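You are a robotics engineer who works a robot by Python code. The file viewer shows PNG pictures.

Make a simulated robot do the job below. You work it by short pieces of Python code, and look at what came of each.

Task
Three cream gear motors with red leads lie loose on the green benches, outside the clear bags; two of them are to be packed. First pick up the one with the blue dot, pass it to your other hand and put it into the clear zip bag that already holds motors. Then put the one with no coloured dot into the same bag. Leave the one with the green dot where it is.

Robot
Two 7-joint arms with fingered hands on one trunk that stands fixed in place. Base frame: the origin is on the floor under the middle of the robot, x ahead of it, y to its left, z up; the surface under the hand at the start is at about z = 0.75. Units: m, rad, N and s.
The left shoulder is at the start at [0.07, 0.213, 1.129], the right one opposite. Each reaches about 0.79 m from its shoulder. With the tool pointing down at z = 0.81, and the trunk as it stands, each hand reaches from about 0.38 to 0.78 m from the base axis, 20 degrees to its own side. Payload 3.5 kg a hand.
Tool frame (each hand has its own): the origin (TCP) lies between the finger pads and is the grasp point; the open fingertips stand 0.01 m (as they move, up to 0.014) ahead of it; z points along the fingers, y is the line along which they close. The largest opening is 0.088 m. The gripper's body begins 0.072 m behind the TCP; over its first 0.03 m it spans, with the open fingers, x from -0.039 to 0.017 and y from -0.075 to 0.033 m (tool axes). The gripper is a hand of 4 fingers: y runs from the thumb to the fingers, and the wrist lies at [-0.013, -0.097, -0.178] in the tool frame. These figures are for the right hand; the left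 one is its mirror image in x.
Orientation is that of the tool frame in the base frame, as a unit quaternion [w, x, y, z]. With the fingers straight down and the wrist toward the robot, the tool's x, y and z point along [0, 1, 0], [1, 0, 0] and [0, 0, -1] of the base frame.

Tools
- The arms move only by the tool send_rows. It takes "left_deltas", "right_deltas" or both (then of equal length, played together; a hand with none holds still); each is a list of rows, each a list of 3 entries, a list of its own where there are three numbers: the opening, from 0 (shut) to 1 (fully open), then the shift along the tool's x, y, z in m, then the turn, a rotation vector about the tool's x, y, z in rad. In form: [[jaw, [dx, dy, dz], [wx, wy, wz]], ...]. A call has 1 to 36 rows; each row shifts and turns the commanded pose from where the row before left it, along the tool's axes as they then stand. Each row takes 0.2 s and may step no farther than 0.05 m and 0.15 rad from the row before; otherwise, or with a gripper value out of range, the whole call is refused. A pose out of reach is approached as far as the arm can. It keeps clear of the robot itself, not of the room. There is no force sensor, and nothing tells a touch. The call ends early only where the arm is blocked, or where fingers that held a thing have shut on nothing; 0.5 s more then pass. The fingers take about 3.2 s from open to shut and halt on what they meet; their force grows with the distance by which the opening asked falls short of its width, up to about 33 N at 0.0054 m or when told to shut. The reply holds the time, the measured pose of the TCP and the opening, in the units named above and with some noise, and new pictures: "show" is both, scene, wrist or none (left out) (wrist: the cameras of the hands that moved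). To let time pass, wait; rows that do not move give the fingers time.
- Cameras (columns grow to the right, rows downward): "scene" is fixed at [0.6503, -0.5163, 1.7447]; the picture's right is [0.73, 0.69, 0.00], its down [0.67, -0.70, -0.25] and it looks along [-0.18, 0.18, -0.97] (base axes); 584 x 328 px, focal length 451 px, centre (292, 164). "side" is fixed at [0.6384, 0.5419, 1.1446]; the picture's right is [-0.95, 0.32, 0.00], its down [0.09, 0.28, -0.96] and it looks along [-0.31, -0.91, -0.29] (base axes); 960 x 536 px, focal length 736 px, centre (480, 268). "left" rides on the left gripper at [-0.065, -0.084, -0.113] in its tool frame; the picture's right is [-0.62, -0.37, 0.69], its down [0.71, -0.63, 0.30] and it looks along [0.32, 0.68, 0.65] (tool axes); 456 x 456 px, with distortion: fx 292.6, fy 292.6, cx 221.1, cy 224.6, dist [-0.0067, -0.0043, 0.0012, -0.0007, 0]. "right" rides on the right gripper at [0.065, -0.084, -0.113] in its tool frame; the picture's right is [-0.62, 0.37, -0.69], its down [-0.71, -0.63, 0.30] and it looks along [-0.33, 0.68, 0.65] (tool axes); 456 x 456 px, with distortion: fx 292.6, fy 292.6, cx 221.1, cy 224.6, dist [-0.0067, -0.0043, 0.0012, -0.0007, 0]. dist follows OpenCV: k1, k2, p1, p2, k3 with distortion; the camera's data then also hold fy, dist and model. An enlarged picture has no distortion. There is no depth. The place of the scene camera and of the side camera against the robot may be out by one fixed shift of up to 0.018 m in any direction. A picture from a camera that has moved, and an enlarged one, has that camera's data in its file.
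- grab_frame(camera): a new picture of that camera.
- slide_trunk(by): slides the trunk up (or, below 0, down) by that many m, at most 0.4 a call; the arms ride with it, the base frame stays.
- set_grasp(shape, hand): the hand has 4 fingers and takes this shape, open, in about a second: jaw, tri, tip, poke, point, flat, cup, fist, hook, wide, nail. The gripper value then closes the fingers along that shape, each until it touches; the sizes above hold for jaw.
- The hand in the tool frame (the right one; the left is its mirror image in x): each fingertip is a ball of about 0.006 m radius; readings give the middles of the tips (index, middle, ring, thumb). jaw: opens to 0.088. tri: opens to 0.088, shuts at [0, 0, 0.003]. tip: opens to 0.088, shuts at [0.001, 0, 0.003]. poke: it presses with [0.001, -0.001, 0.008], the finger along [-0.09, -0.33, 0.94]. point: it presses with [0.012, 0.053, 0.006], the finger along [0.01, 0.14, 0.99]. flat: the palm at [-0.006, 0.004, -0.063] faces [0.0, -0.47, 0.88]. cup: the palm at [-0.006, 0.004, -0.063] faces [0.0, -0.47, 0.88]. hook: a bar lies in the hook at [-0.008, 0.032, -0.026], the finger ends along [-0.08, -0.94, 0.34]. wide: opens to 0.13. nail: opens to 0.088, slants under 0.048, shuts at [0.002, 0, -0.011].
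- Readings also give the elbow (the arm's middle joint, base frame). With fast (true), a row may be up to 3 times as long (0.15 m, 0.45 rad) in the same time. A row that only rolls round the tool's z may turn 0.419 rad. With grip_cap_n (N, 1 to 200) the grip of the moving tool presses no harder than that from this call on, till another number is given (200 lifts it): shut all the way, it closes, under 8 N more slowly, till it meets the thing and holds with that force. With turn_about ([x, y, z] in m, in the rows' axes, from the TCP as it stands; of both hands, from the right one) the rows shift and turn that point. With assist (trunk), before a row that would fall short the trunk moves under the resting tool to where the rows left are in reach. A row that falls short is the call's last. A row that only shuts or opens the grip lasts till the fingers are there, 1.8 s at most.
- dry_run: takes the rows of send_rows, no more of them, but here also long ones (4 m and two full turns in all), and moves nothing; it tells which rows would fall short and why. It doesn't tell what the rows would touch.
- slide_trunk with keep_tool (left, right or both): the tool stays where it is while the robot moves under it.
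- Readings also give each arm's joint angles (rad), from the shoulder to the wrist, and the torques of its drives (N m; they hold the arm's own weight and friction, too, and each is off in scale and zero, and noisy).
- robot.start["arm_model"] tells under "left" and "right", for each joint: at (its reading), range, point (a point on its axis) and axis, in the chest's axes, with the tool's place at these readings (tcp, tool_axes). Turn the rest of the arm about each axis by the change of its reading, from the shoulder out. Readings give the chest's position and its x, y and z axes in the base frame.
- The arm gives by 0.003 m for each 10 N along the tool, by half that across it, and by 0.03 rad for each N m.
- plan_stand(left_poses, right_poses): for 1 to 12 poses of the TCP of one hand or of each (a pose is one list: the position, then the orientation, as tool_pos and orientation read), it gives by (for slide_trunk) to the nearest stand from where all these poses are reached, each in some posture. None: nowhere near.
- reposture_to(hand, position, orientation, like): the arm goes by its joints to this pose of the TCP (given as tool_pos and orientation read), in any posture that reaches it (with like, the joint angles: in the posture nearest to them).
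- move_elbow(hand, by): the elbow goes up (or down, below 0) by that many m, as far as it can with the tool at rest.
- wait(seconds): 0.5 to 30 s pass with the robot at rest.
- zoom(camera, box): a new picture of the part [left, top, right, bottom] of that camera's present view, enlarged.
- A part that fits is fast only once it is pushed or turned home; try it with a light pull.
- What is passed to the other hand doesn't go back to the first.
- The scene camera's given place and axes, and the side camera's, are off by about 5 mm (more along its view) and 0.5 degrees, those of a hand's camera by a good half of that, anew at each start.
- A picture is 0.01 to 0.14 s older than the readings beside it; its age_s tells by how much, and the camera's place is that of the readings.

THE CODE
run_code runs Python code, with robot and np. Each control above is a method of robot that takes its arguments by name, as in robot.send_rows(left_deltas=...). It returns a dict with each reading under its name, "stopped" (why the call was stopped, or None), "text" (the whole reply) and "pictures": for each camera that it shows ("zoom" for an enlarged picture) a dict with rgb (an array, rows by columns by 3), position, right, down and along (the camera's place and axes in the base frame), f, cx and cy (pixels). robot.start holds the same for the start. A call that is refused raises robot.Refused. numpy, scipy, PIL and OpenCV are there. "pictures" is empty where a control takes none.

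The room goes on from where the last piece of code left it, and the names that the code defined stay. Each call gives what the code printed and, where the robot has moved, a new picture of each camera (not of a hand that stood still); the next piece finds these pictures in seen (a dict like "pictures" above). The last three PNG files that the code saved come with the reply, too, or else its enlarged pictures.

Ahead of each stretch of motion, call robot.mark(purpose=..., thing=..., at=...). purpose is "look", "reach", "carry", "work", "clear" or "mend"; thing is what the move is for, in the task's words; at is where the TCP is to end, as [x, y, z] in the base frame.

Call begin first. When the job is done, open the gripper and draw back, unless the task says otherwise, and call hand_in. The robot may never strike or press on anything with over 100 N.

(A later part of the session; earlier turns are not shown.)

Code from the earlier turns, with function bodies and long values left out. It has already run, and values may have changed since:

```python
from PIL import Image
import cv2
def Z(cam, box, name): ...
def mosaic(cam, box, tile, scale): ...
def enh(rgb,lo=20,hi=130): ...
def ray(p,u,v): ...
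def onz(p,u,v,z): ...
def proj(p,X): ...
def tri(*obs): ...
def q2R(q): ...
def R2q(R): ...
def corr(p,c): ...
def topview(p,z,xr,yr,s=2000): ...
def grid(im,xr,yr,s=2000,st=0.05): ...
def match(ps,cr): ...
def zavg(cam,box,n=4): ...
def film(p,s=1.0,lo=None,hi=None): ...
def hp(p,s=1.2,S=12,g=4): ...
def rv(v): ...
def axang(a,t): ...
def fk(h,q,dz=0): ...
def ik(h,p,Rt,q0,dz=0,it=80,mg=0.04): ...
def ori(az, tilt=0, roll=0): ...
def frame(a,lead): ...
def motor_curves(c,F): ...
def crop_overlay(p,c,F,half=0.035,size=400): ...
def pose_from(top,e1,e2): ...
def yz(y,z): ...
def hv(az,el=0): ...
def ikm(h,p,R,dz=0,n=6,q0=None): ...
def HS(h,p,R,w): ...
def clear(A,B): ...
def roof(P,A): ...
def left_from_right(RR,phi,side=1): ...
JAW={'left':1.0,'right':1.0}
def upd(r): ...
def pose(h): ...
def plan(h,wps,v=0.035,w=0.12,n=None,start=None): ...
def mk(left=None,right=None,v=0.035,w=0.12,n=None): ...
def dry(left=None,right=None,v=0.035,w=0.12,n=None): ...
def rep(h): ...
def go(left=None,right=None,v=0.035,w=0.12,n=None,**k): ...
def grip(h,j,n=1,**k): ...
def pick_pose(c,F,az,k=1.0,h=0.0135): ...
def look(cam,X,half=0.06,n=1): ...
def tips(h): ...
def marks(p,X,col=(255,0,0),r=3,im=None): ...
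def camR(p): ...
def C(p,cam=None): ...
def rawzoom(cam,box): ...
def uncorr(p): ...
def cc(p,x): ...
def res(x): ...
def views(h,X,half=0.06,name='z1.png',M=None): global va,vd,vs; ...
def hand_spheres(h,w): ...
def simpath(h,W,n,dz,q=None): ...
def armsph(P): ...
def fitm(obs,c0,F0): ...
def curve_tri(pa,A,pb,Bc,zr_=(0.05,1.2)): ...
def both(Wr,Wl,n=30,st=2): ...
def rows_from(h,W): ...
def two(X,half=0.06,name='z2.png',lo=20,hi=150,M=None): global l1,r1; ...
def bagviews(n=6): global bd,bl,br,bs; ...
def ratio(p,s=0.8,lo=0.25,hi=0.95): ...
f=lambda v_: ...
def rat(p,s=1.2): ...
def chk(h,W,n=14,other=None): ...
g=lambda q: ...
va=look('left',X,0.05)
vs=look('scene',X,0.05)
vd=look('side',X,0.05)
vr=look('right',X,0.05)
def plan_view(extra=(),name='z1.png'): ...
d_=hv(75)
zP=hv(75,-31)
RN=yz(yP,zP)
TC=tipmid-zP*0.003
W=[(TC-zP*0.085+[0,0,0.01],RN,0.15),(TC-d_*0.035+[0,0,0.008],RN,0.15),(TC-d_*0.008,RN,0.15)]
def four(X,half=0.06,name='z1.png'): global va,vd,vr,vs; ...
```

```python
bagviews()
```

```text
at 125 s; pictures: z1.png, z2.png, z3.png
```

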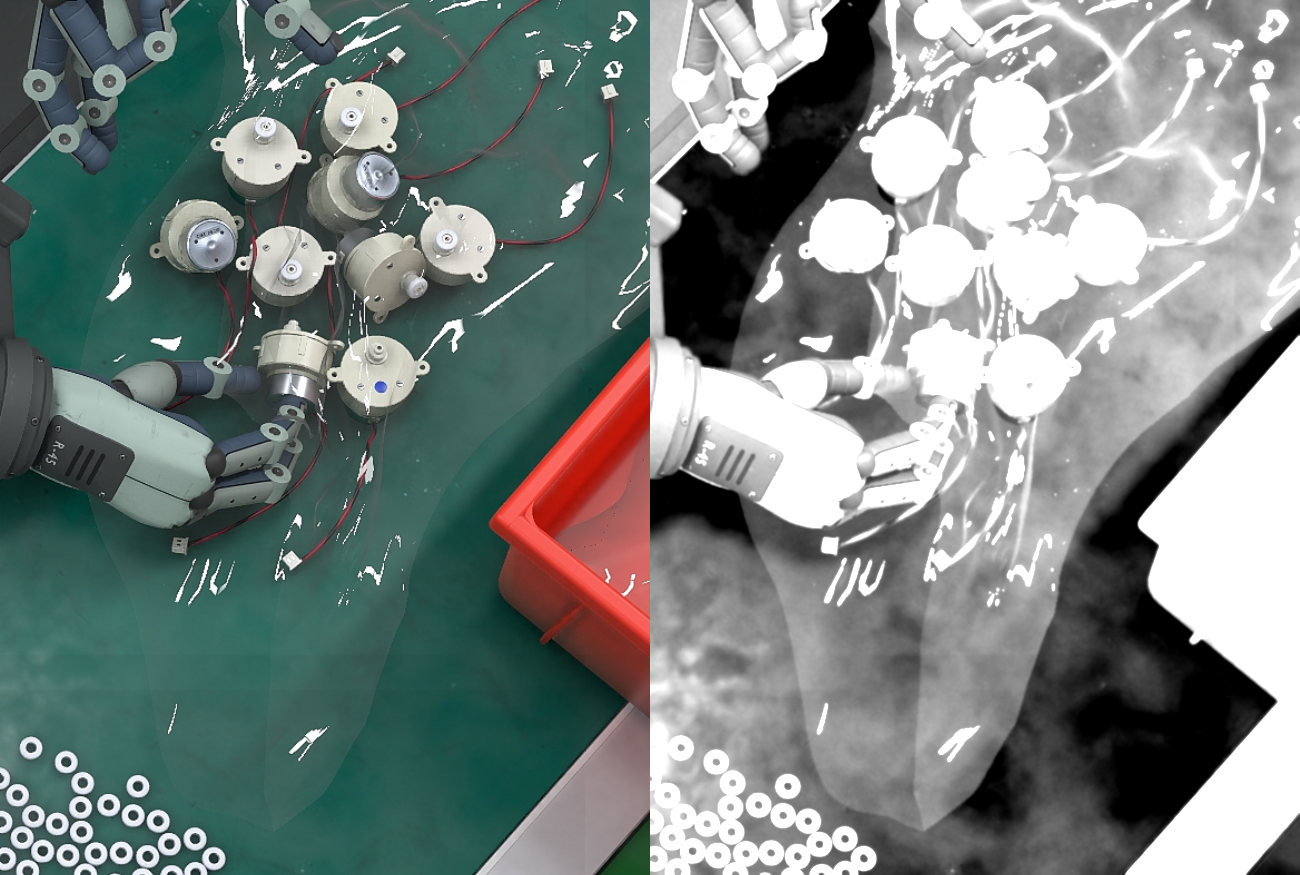

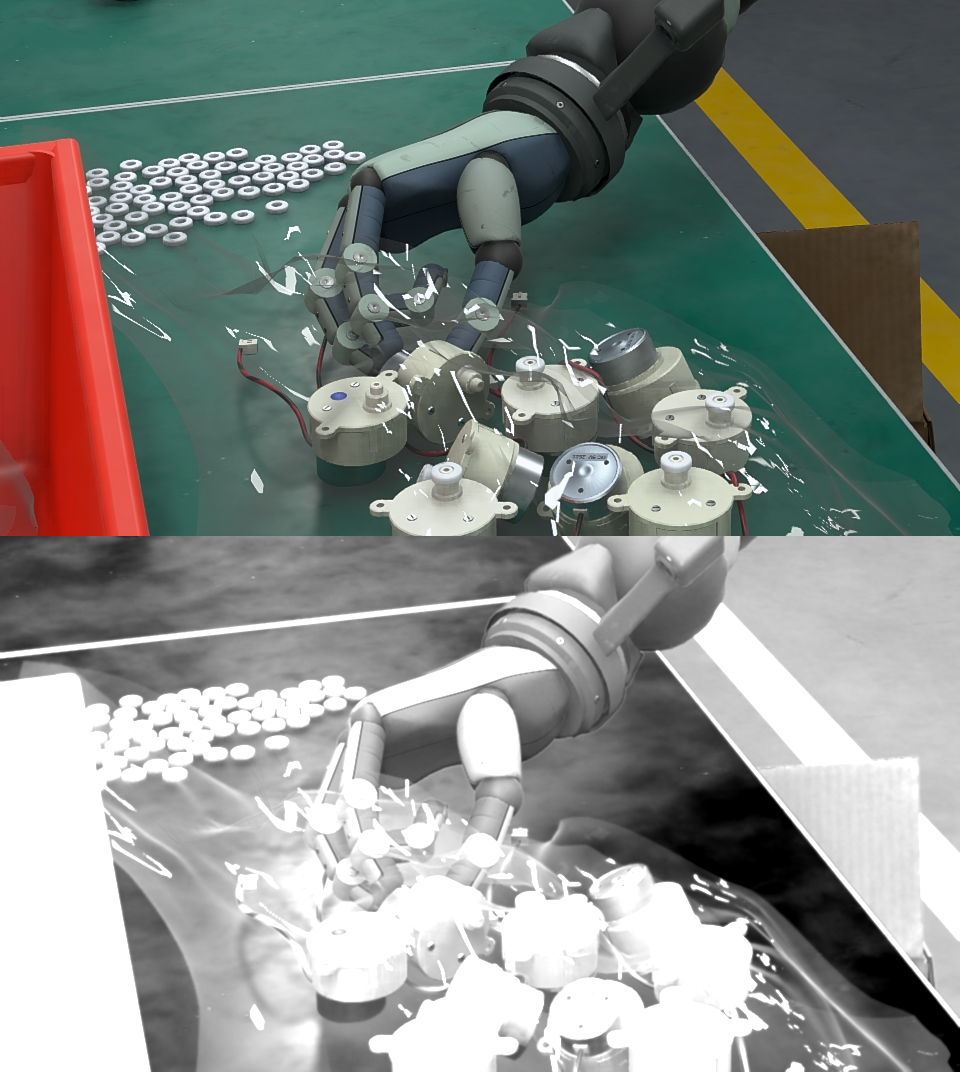

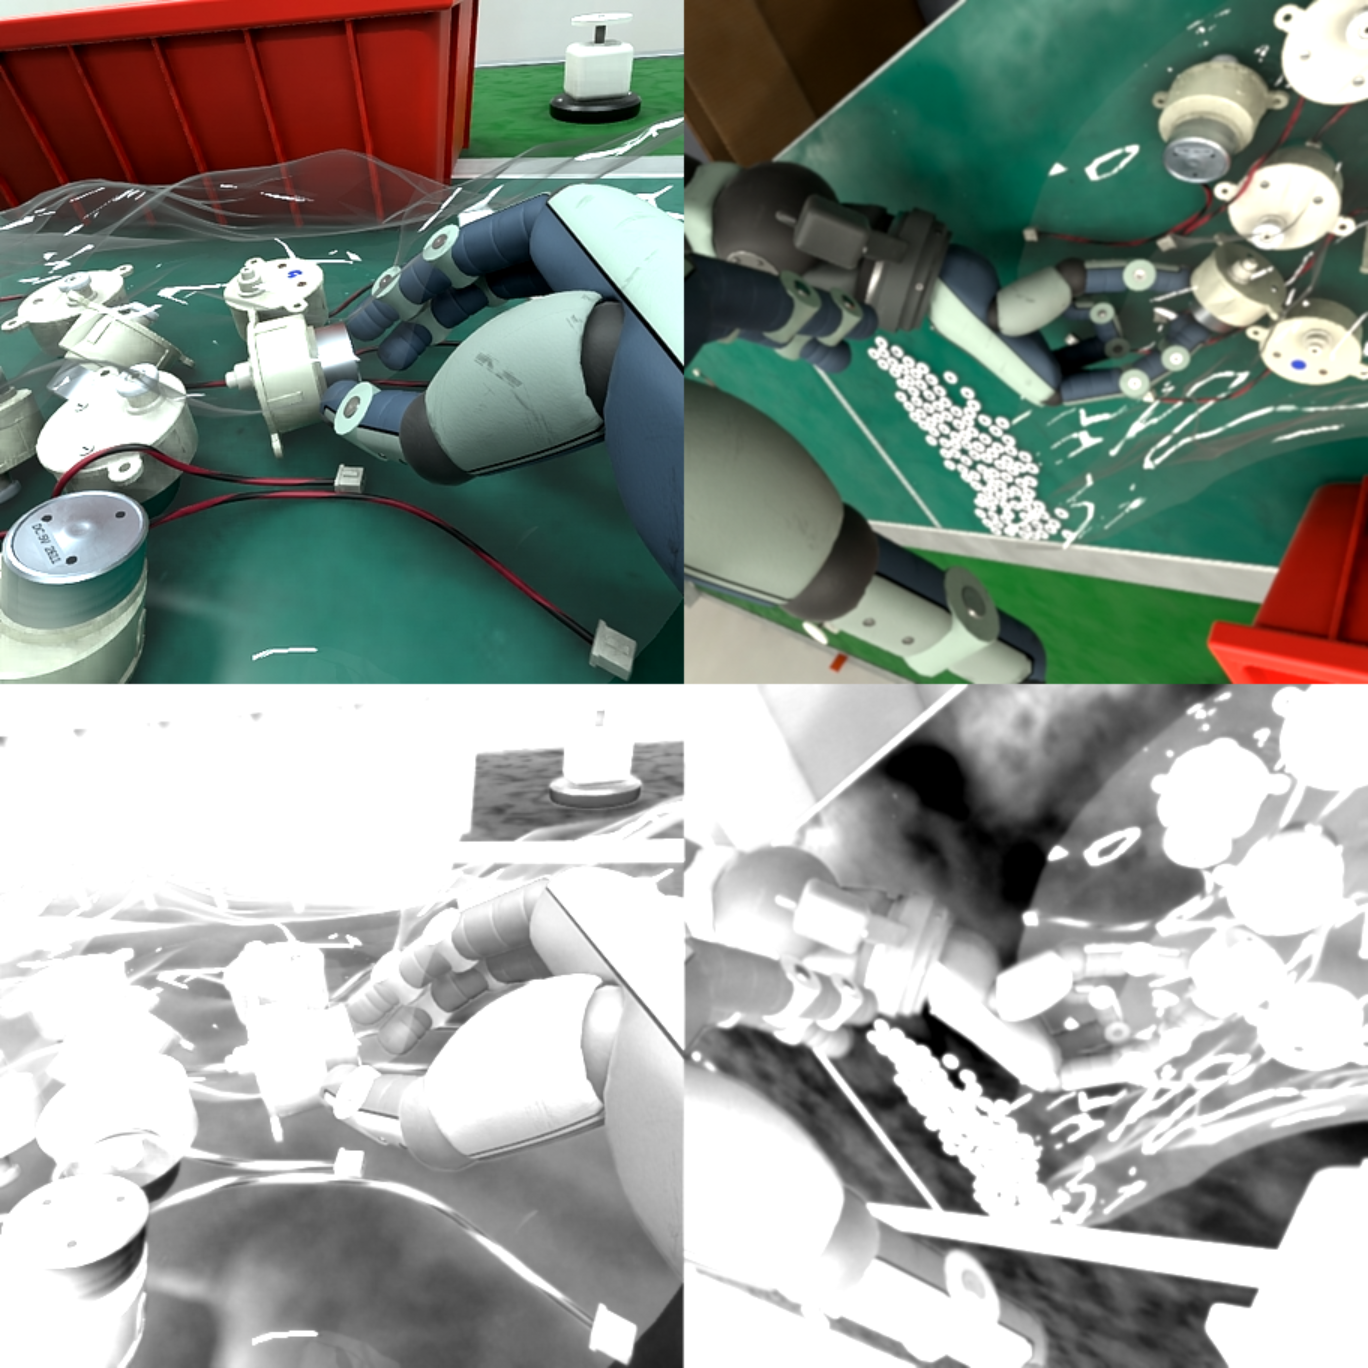

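```python
xr,yr=(0.41,0.64),(-0.28,-0.02); s_=4000
tv=topview(bs,0.778,xr,yr,s_)
im=grid(tv.copy(),xr,yr,s_,0.02)
Image.fromarray(im).save('z1.png')
r=cv2.GaussianBlur(tv.astype(np.float32),(0,0),1.5)
e=np.dstack([enh(r[...,0]-0.3*r[...,1],0,60)]*3)
Image.fromarray(grid(np.ascontiguousarray(e),xr,yr,s_,0.02)).save('z2.png')
zl=zavg('left',[300,130,456,286],6)
Image.fromarray(cv2.resize(enh(zl['rgbf'],10,200),None,fx=2,fy=2)).save('z3.png')
```

```text
at 125 s; pictures: z1.png, z2.png, z3.png
```

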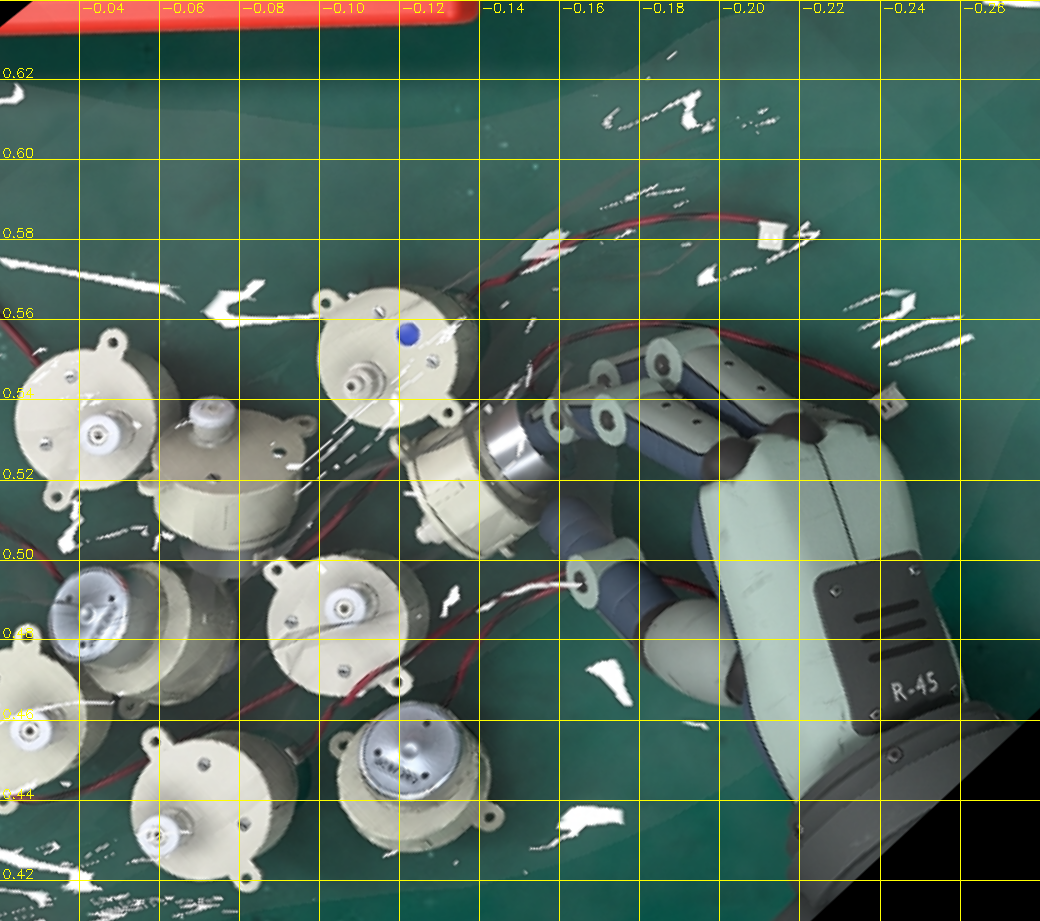

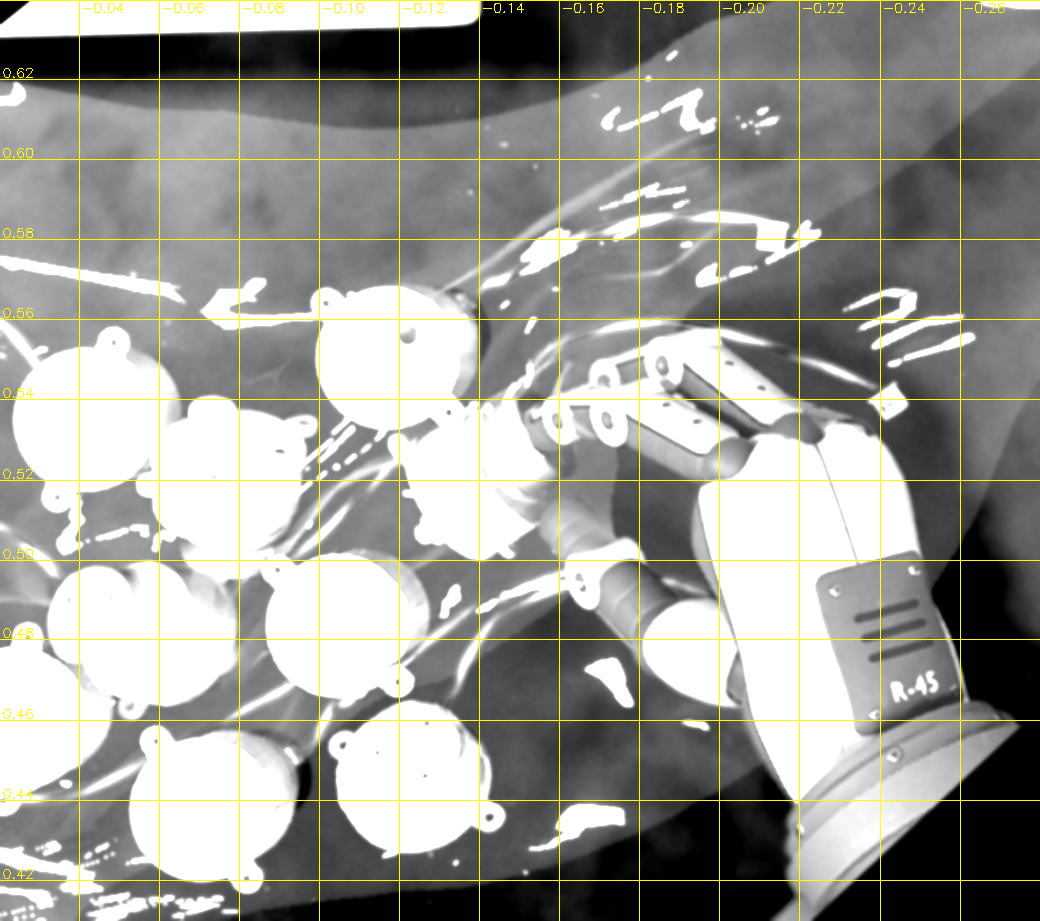

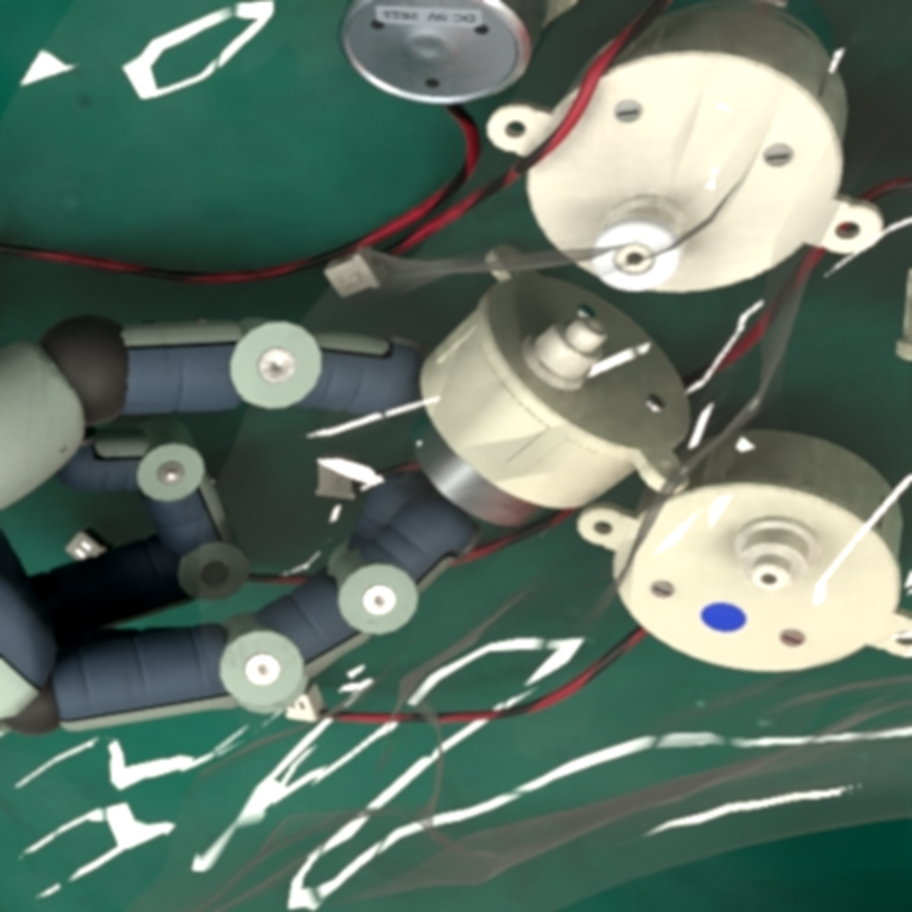

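```python
T2=TC+d_*0.02+hv(68,0)*0.013
r=go(right=[(T2,RN)],v=0.005)
four(np.array([0.525,-0.125,0.77]))
```

```text
stopped: None clock 126.6 chest [0.003, -0.0013, 1.0606]
right err [0.0005 0.0012 0.0014] 0.003
right pos [0.5265, -0.1505, 0.7724] open 0.015 q [1.684, 0.81, 0.374, 1.82, -0.831, 0.262, -0.572] elbow [0.2836, -0.4159, 1.0596] 
  tips [[0.0076, 0.0113, 0.0027], [-0.0079, 0.0134, 0.0036], [-0.0208, -0.0066, -0.0461], [-0.0002, -0.0135, 0.0025]] 
  tau [11.51, -0.49, 4.18, 0.34, -1.41, -0.14, 0.0]
at 127 s; pictures: scene, right, side, z1.png
```

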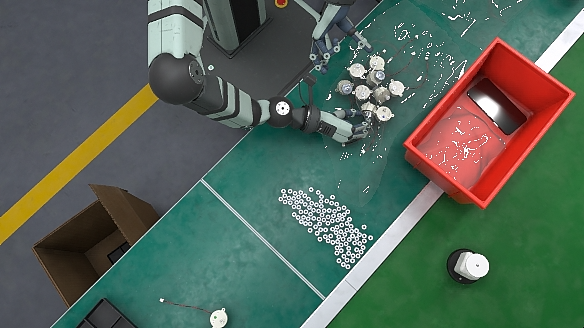

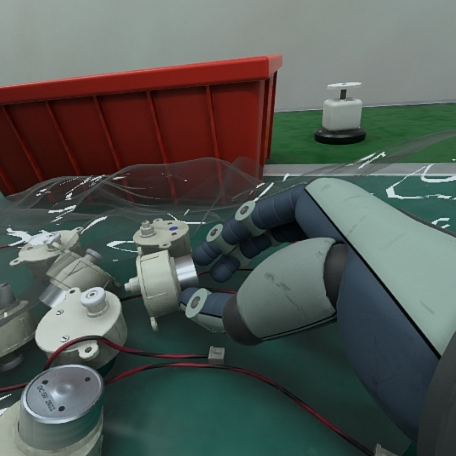

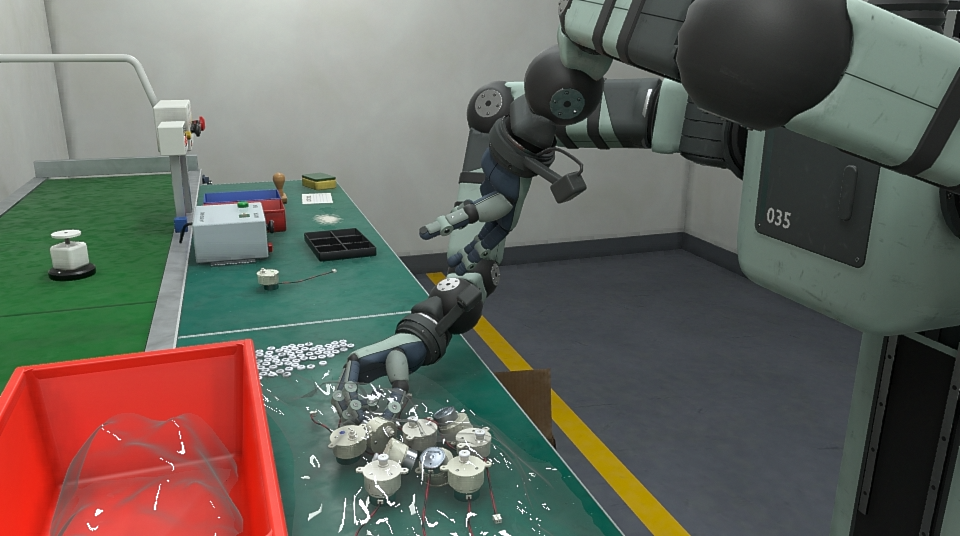

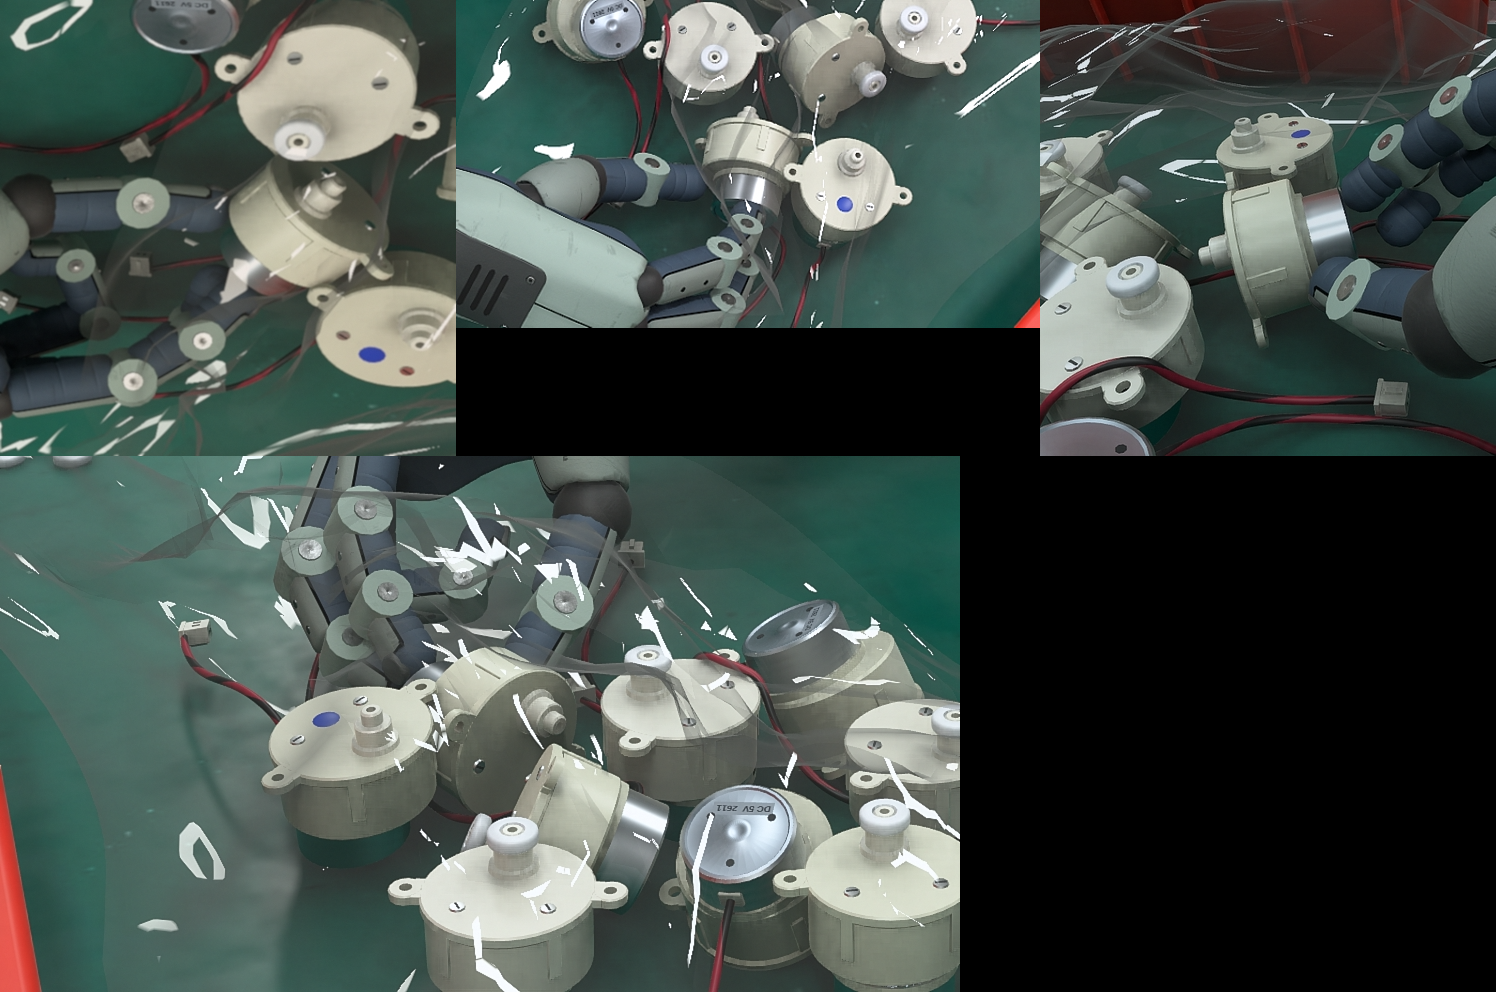

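```python
p0,_=pose('right')
W=[(T2-d_*0.03+np.array([0,0,0.002]),RN,0.15),(TC-d_*0.035+np.array([0,0,0.008]),RN,0.15),(TC-zP*0.085,RN,0.3),(np.array([0.49,-0.33,0.89]),RN,1.0)]
print(chk('right',W,12))
print(dry(right=W,v=0.02))
print(pose('left'), JAW)
```

```text
[ 0.524 -0.158  0.772] [ 1.69  0.82  0.37  1.8  -0.83  0.23 -0.55] e 0.0 other 0.03 zmin 0.761 arm z 0.796 EM 0.03
[ 0.52  -0.174  0.773] [ 1.71  0.86  0.34  1.8  -0.83  0.19 -0.56] e 0.0 other 0.039 zmin 0.761 arm z 0.797 EM 0.043
[ 0.513 -0.196  0.775] [ 1.73  0.91  0.3   1.8  -0.84  0.13 -0.57] e 0.0 other 0.054 zmin 0.763 arm z 0.798 EM 0.063
[ 0.507 -0.217  0.779] [ 1.78  0.97  0.26  1.8  -0.84  0.07 -0.57] e 0.0 other 0.069 zmin 0.767 arm z 0.803 EM 0.078
[ 0.502 -0.233  0.791] [ 1.86  1.02  0.2   1.82 -0.81  0.02 -0.57] e 0.0 other 0.077 zmin 0.78 arm z 0.815 EM 0.091
[ 0.498 -0.249  0.81 ] [ 1.99  1.08  0.13  1.85 -0.76 -0.03 -0.56] e 0.0 other 0.086 zmin 0.798 arm z 0.833 EM 0.107
[ 0.496 -0.264  0.825] [ 2.12  1.13  0.05  1.87 -0.72 -0.09 -0.55] e 0.0 other 0.099 zmin 0.813 arm z 0.849 EM 0.123
[ 0.493 -0.28   0.841] [ 2.26  1.16 -0.03  1.87 -0.67 -0.14 -0.54] e 0.0 other 0.114 zmin 0.828 arm z 0.865 EM 0.141
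[ 0.492 -0.296  0.857] [ 2.4   1.18 -0.14  1.87 -0.64 -0.2  -0.51] e 0.0 other 0.118 zmin 0.842 arm z 0.88 EM 0.16
[ 0.49  -0.312  0.873] [ 2.54  1.18 -0.24  1.85 -0.63 -0.25 -0.48] e 0.0 other 0.121 zmin 0.857 arm z 0.896 EM 0.179
[ 0.49  -0.324  0.884] [ 2.62  1.17 -0.31  1.83 -0.63 -0.29 -0.44] e 0.0 other 0.125 zmin 0.868 arm z 0.908 EM 0.194
[ 0.49 -0.33  0.89] [ 2.65  1.17 -0.34  1.82 -0.63 -0.31 -0.42] e 0.0 other 0.128 zmin 0.873 arm z 0.914 EM 0.202
None
14 rows: every row is in reach
right fingertips at the last pose, as now bent (base frame): [[0.5, -0.327, 0.895], [0.502, -0.335, 0.883], [0.474, -0.38, 0.893], [0.476, -0.327, 0.885]]
{'stopped': None, 'text': 'every row is in reach\nright fingertips at the last pose, as now bent (base frame): [[0.5, -0.327, 0.895], [0.502, -0.335, 0.883], [0.474, -0.38, 0.893], [0.476, -0.327, 0.885]]', 'every row is in reach': '', 'right fingertips at the last pose, as now bent (base frame)': [[0.5, -0.327, 0.895], [0.502, -0.335, 0.883], [0.474, -0.38, 0.893], [0.476, -0.327, 0.885]], 'pictures': {}}
(array([ 0.4455, -0.1499,  0.9511]), array([[ 0.3088, -0.5101,  0.8027],
       [-0.7415, -0.6577, -0.1328],
       [ 0.5957, -0.5542, -0.5814]])) {'left': 1.0, 'right': 0.15}
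at 129 s; pictures: scene, side
```

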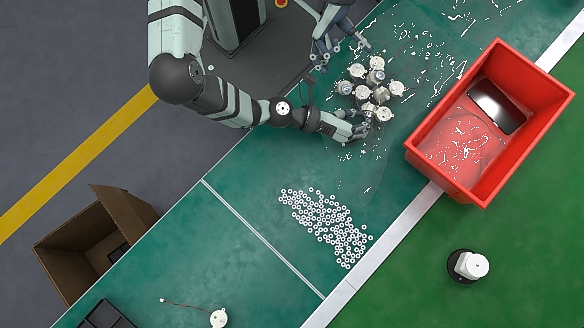

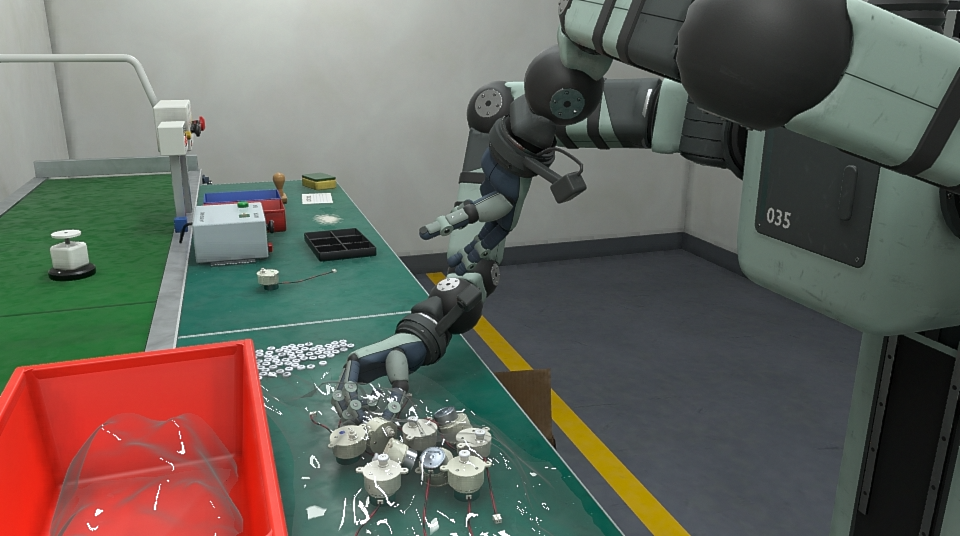

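```python
robot.mark(purpose='clear',thing='clear zip bag that holds the motors',at=[0.49,-0.33,0.89])
r=go(right=[(T2-d_*0.03+np.array([0,0,0.002]),RN,0.15),(TC-d_*0.035+np.array([0,0,0.008]),RN,0.15),(TC-zP*0.07,RN,0.15)],v=0.012)
bagviews()
```

```text
stopped: None clock 131.6 chest [0.0027, -0.0024, 1.0592]
right err [-0.0008 -0.0012 -0.0003] 0.005
right pos [0.4996, -0.2422, 0.8068] open 0.0147 q [1.974, 1.079, 0.152, 1.878, -0.759, -0.007, -0.586] elbow [0.2169, -0.4709, 1.0854] 
  tips [[0.0076, 0.0113, 0.0027], [-0.0079, 0.0134, 0.0036], [-0.0208, -0.0066, -0.0461], [0.0005, -0.0132, 0.0024]] 
  tau [9.45, -3.53, 4.11, 0.13, -1.33, -0.12, 0.04]
at 132 s; pictures: scene, right, side, z1.png, z2.png, z3.png
```

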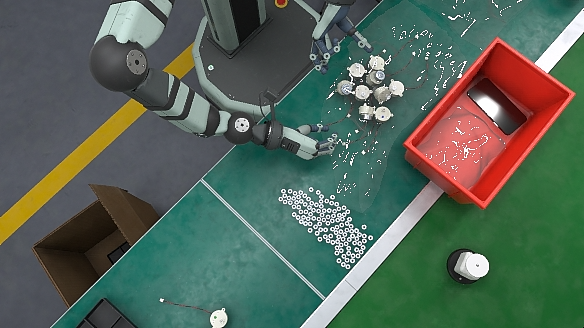

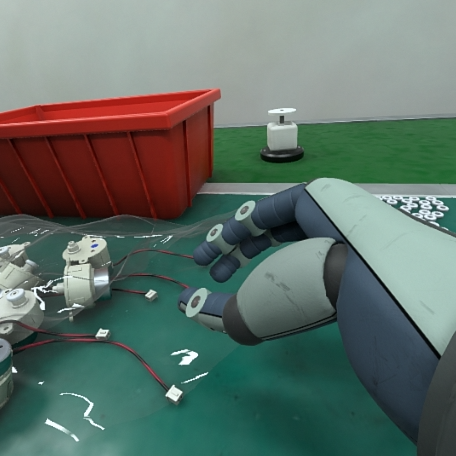

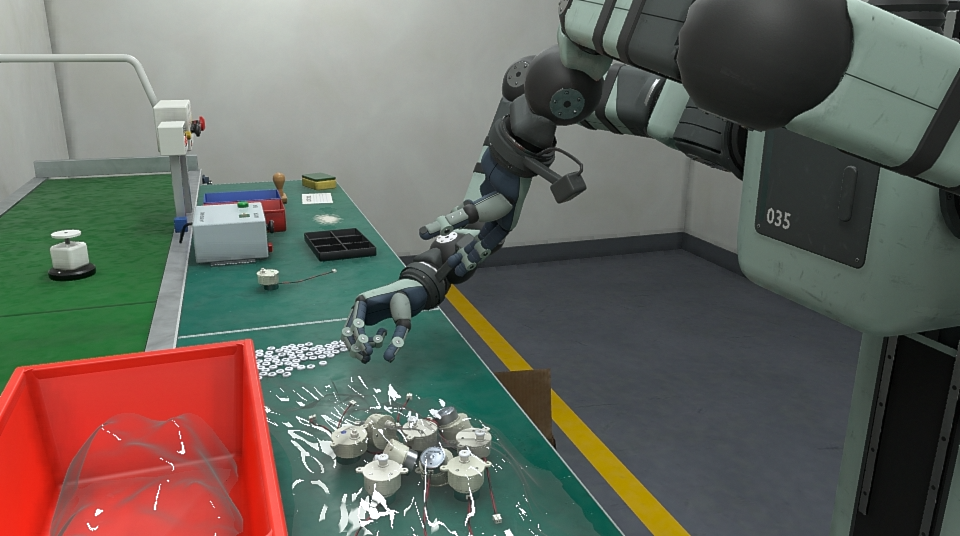

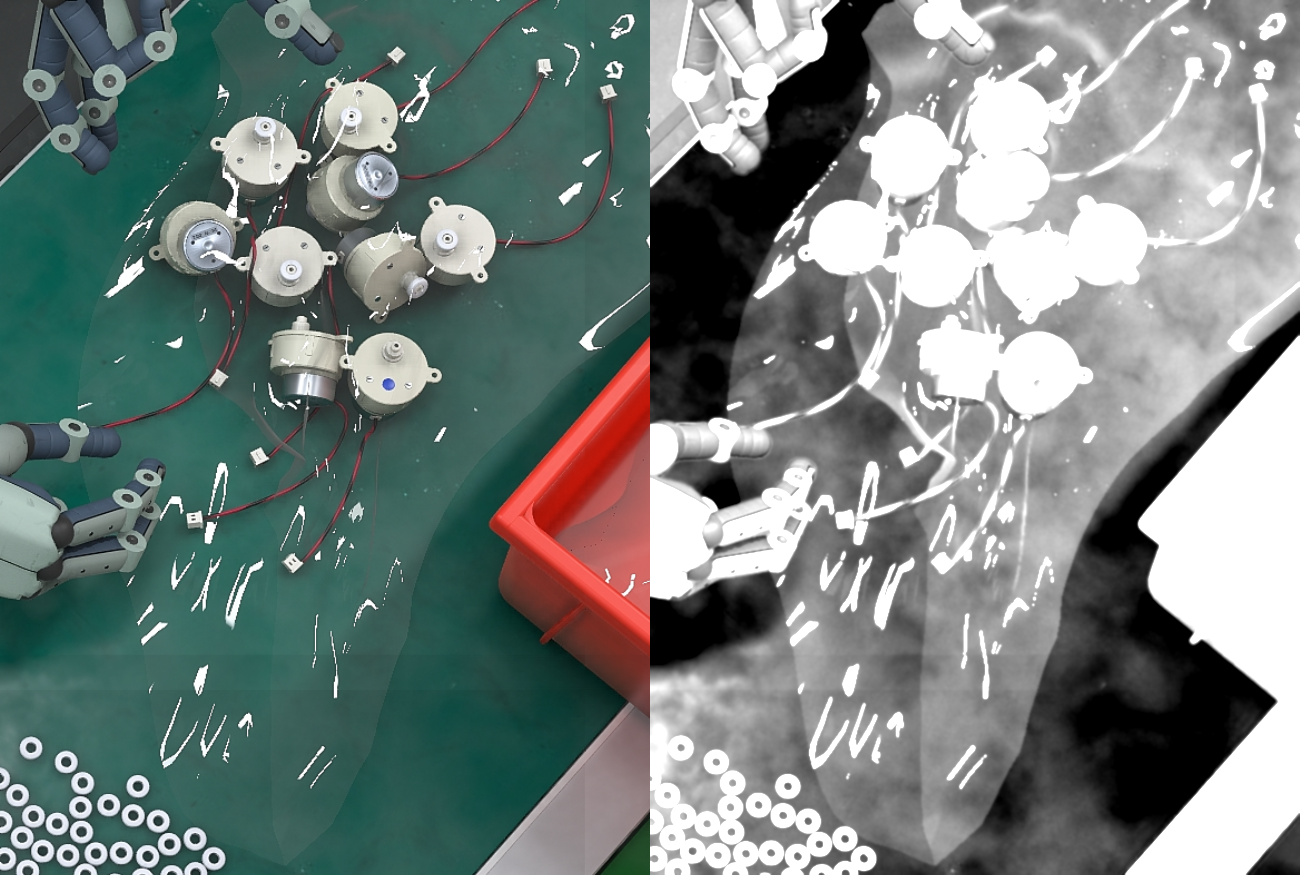

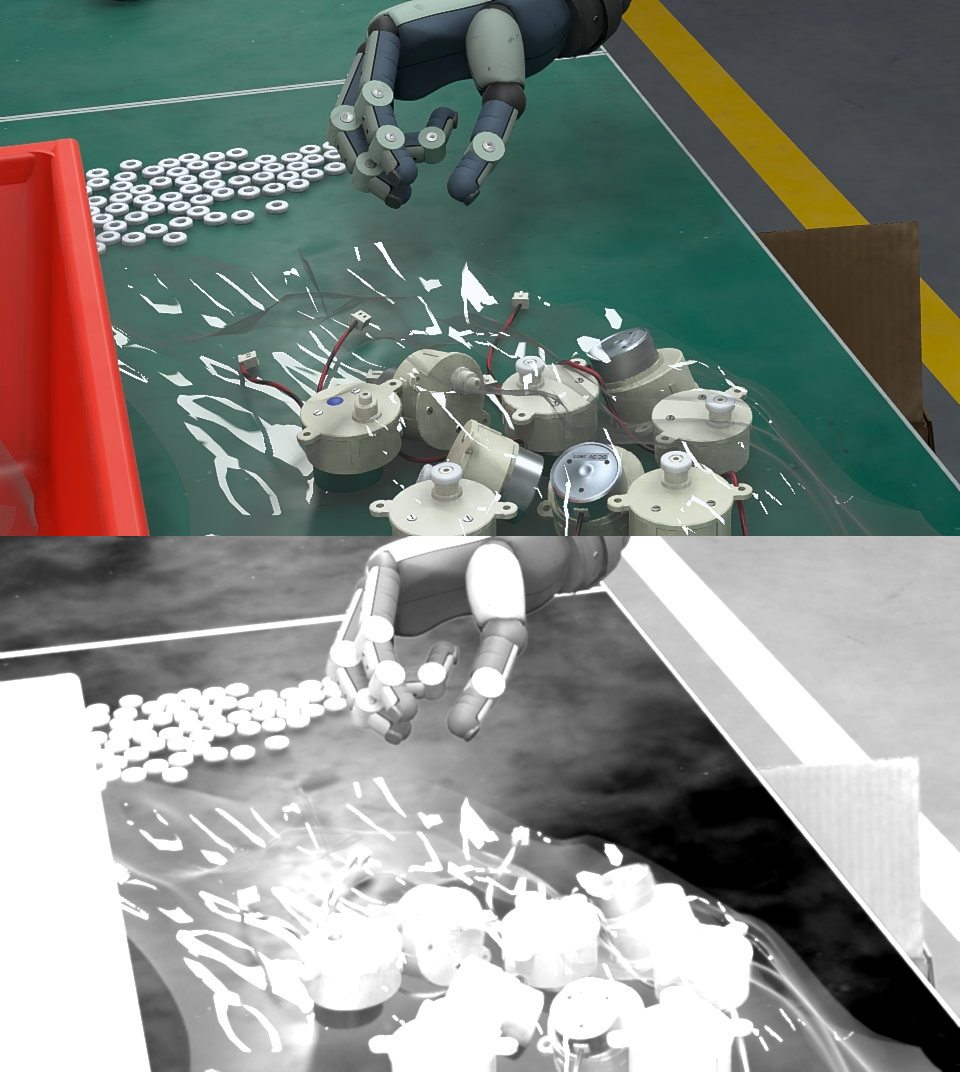

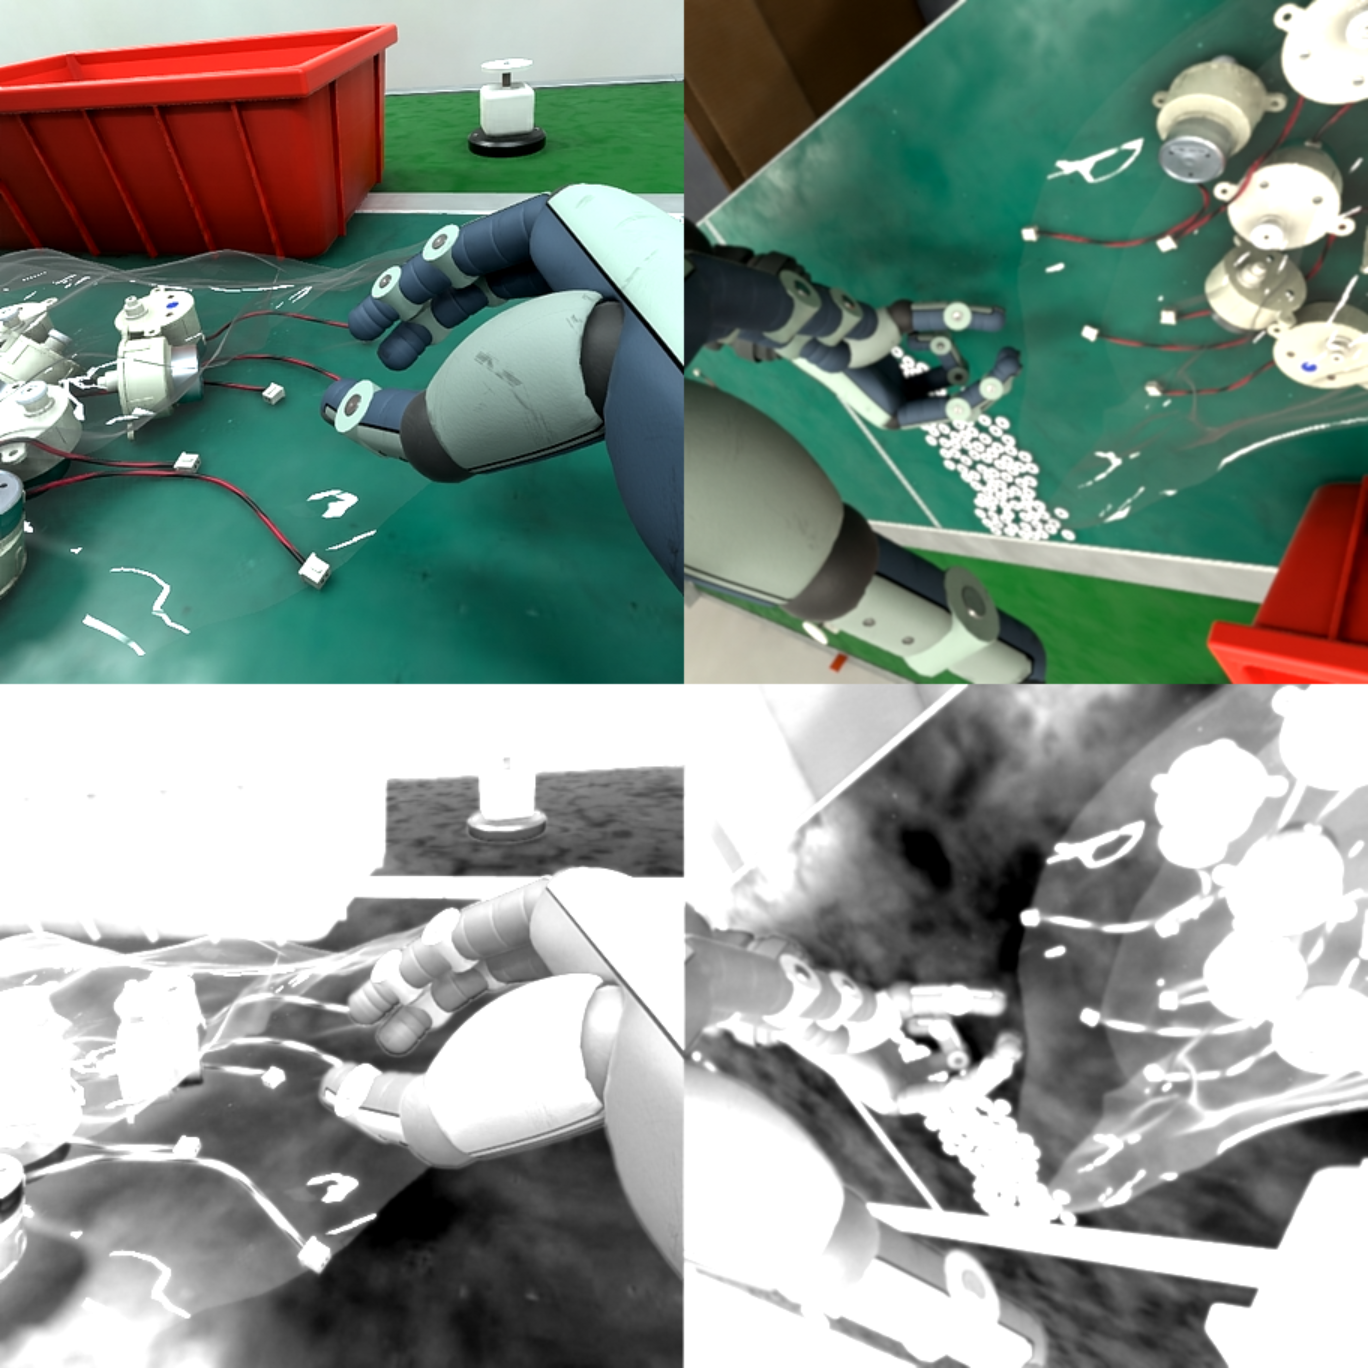

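```python
names=[(k,v['rgb'].shape,v.get('cam')) for k,v in globals().items() if isinstance(v,dict) and 'rgb' in v]
print(names)
xr,yr=(0.38,0.68),(-0.34,0.0); s_=3000
tv=topview(bs,0.778,xr,yr,s_)
r_=cv2.GaussianBlur(tv.astype(np.float32),(0,0),1.5)
e=np.dstack([enh(r_[...,0]-0.3*r_[...,1],0,60)]*3)
Image.fromarray(grid(tv.copy(),xr,yr,s_,0.02)).save('z1.png')
Image.fromarray(grid(np.ascontiguousarray(e),xr,yr,s_,0.02)).save('z2.png')
```

```text
[('z1', (328, 584, 3), 'scene'), ('z2', (328, 584, 3), 'scene'), ('z3', (328, 584, 3), 'scene'), ('z4', (328, 584, 3), None), ('z5', (536, 960, 3), None), ('z6', (328, 584, 3), None), ('ms', (920, 1000, 3), 'scene'), ('msd', (618, 1320, 3), 'side'), ('zr', (456, 456, 3), 'right'), ('zr2', (456, 456, 3), 'right'), ('zr3', (456, 456, 3), 'right'), ('zs2', (536, 960, 3), 'side'), ('zs3', (536, 960, 3), 'side'), ('zl', (456, 456, 3), 'left'), ('zl2', (456, 456, 3), 'left'), ('zr4', (456, 456, 3), 'right'), ('zs4', (536, 960, 3), 'side'), ('za', (328, 584, 3), 'scene'), ('zb', (328, 584, 3), 'scene'), ('zs5', (536, 960, 3), 'side'), ('msC', (920, 1000, 3), 'scene'), ('zrC', (456, 456, 3), 'right'), ('msdC', (618, 1320, 3), 'side'), ('ms2', (1140, 600, 3), 'scene'), ('zr5', (456, 456, 3), 'right'), ('ms2C', (1140, 600, 3), 'scene'), ('sa', (536, 960, 3), 'side'), ('la', (456, 456, 3), 'left'), ('sb', (328, 584, 3), 'scene'), ('zc', (328, 584, 3), None), ('a', (456, 456, 3), 'right'), ('s', (536, 960, 3), 'side'), ('sc', (328, 584, 3), 'scene'), ('a0', (456, 456, 3), 'right'), ('sc0', (328, 584, 3), 'scene'), ('s0', (536, 960, 3), 'side'), ('va', (456, 456, 3), 'left'), ('vs', (328, 584, 3), 'scene'), ('vd', (536, 960, 3), 'side'), ('vr', (456, 456, 3), 'right'), ('l1', (456, 456, 3), 'left'), ('s1', (328, 584, 3), 'scene'), ('rb', (456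, 456, 3), 'right'), ('r1', (456, 456, 3), 'right'), ('bs', (875, 650, 3), 'scene'), ('bd', (536, 960, 3), 'side'), ('br', (456, 456, 3), 'right'), ('bl', (456, 456, 3), 'left'), ('q2', (536, 960, 3), 'side'), ('q3', (456, 456, 3), 'right'), ('q4', (456, 456, 3), 'left'), ('v_', (456, 456, 3), 'left'), ('qs', (328, 584, 3), 'scene'), ('q5', (536, 960, 3), 'side'), ('q6', (456, 456, 3), 'left'), ('q7', (456, 456, 3), 'right'), ('q8', (456, 456, 3), 'right'), ('q9', (456, 456, 3), 'left'), ('q10', (456, 456, 3), 'right'), ('q11', (536, 960, 3), 'side'), ('fl', (456, 456, 3), 'left'), ('fr', (456, 456, 3), 'right'), ('fd', (536, 960, 3), 'side'), ('msd2', (618, 1320, 3), None), ('ms3', (1140, 600, 3), None), ('q12', (456, 456, 3), 'right'), ('q13', (456, 456, 3), 'left'), ('q14', (456, 456, 3), 'left'), ('q15', (456, 456, 3), 'right'), ('q16', (456, 456, 3), 'right')]
at 132 s; pictures: z1.png, z2.png
```

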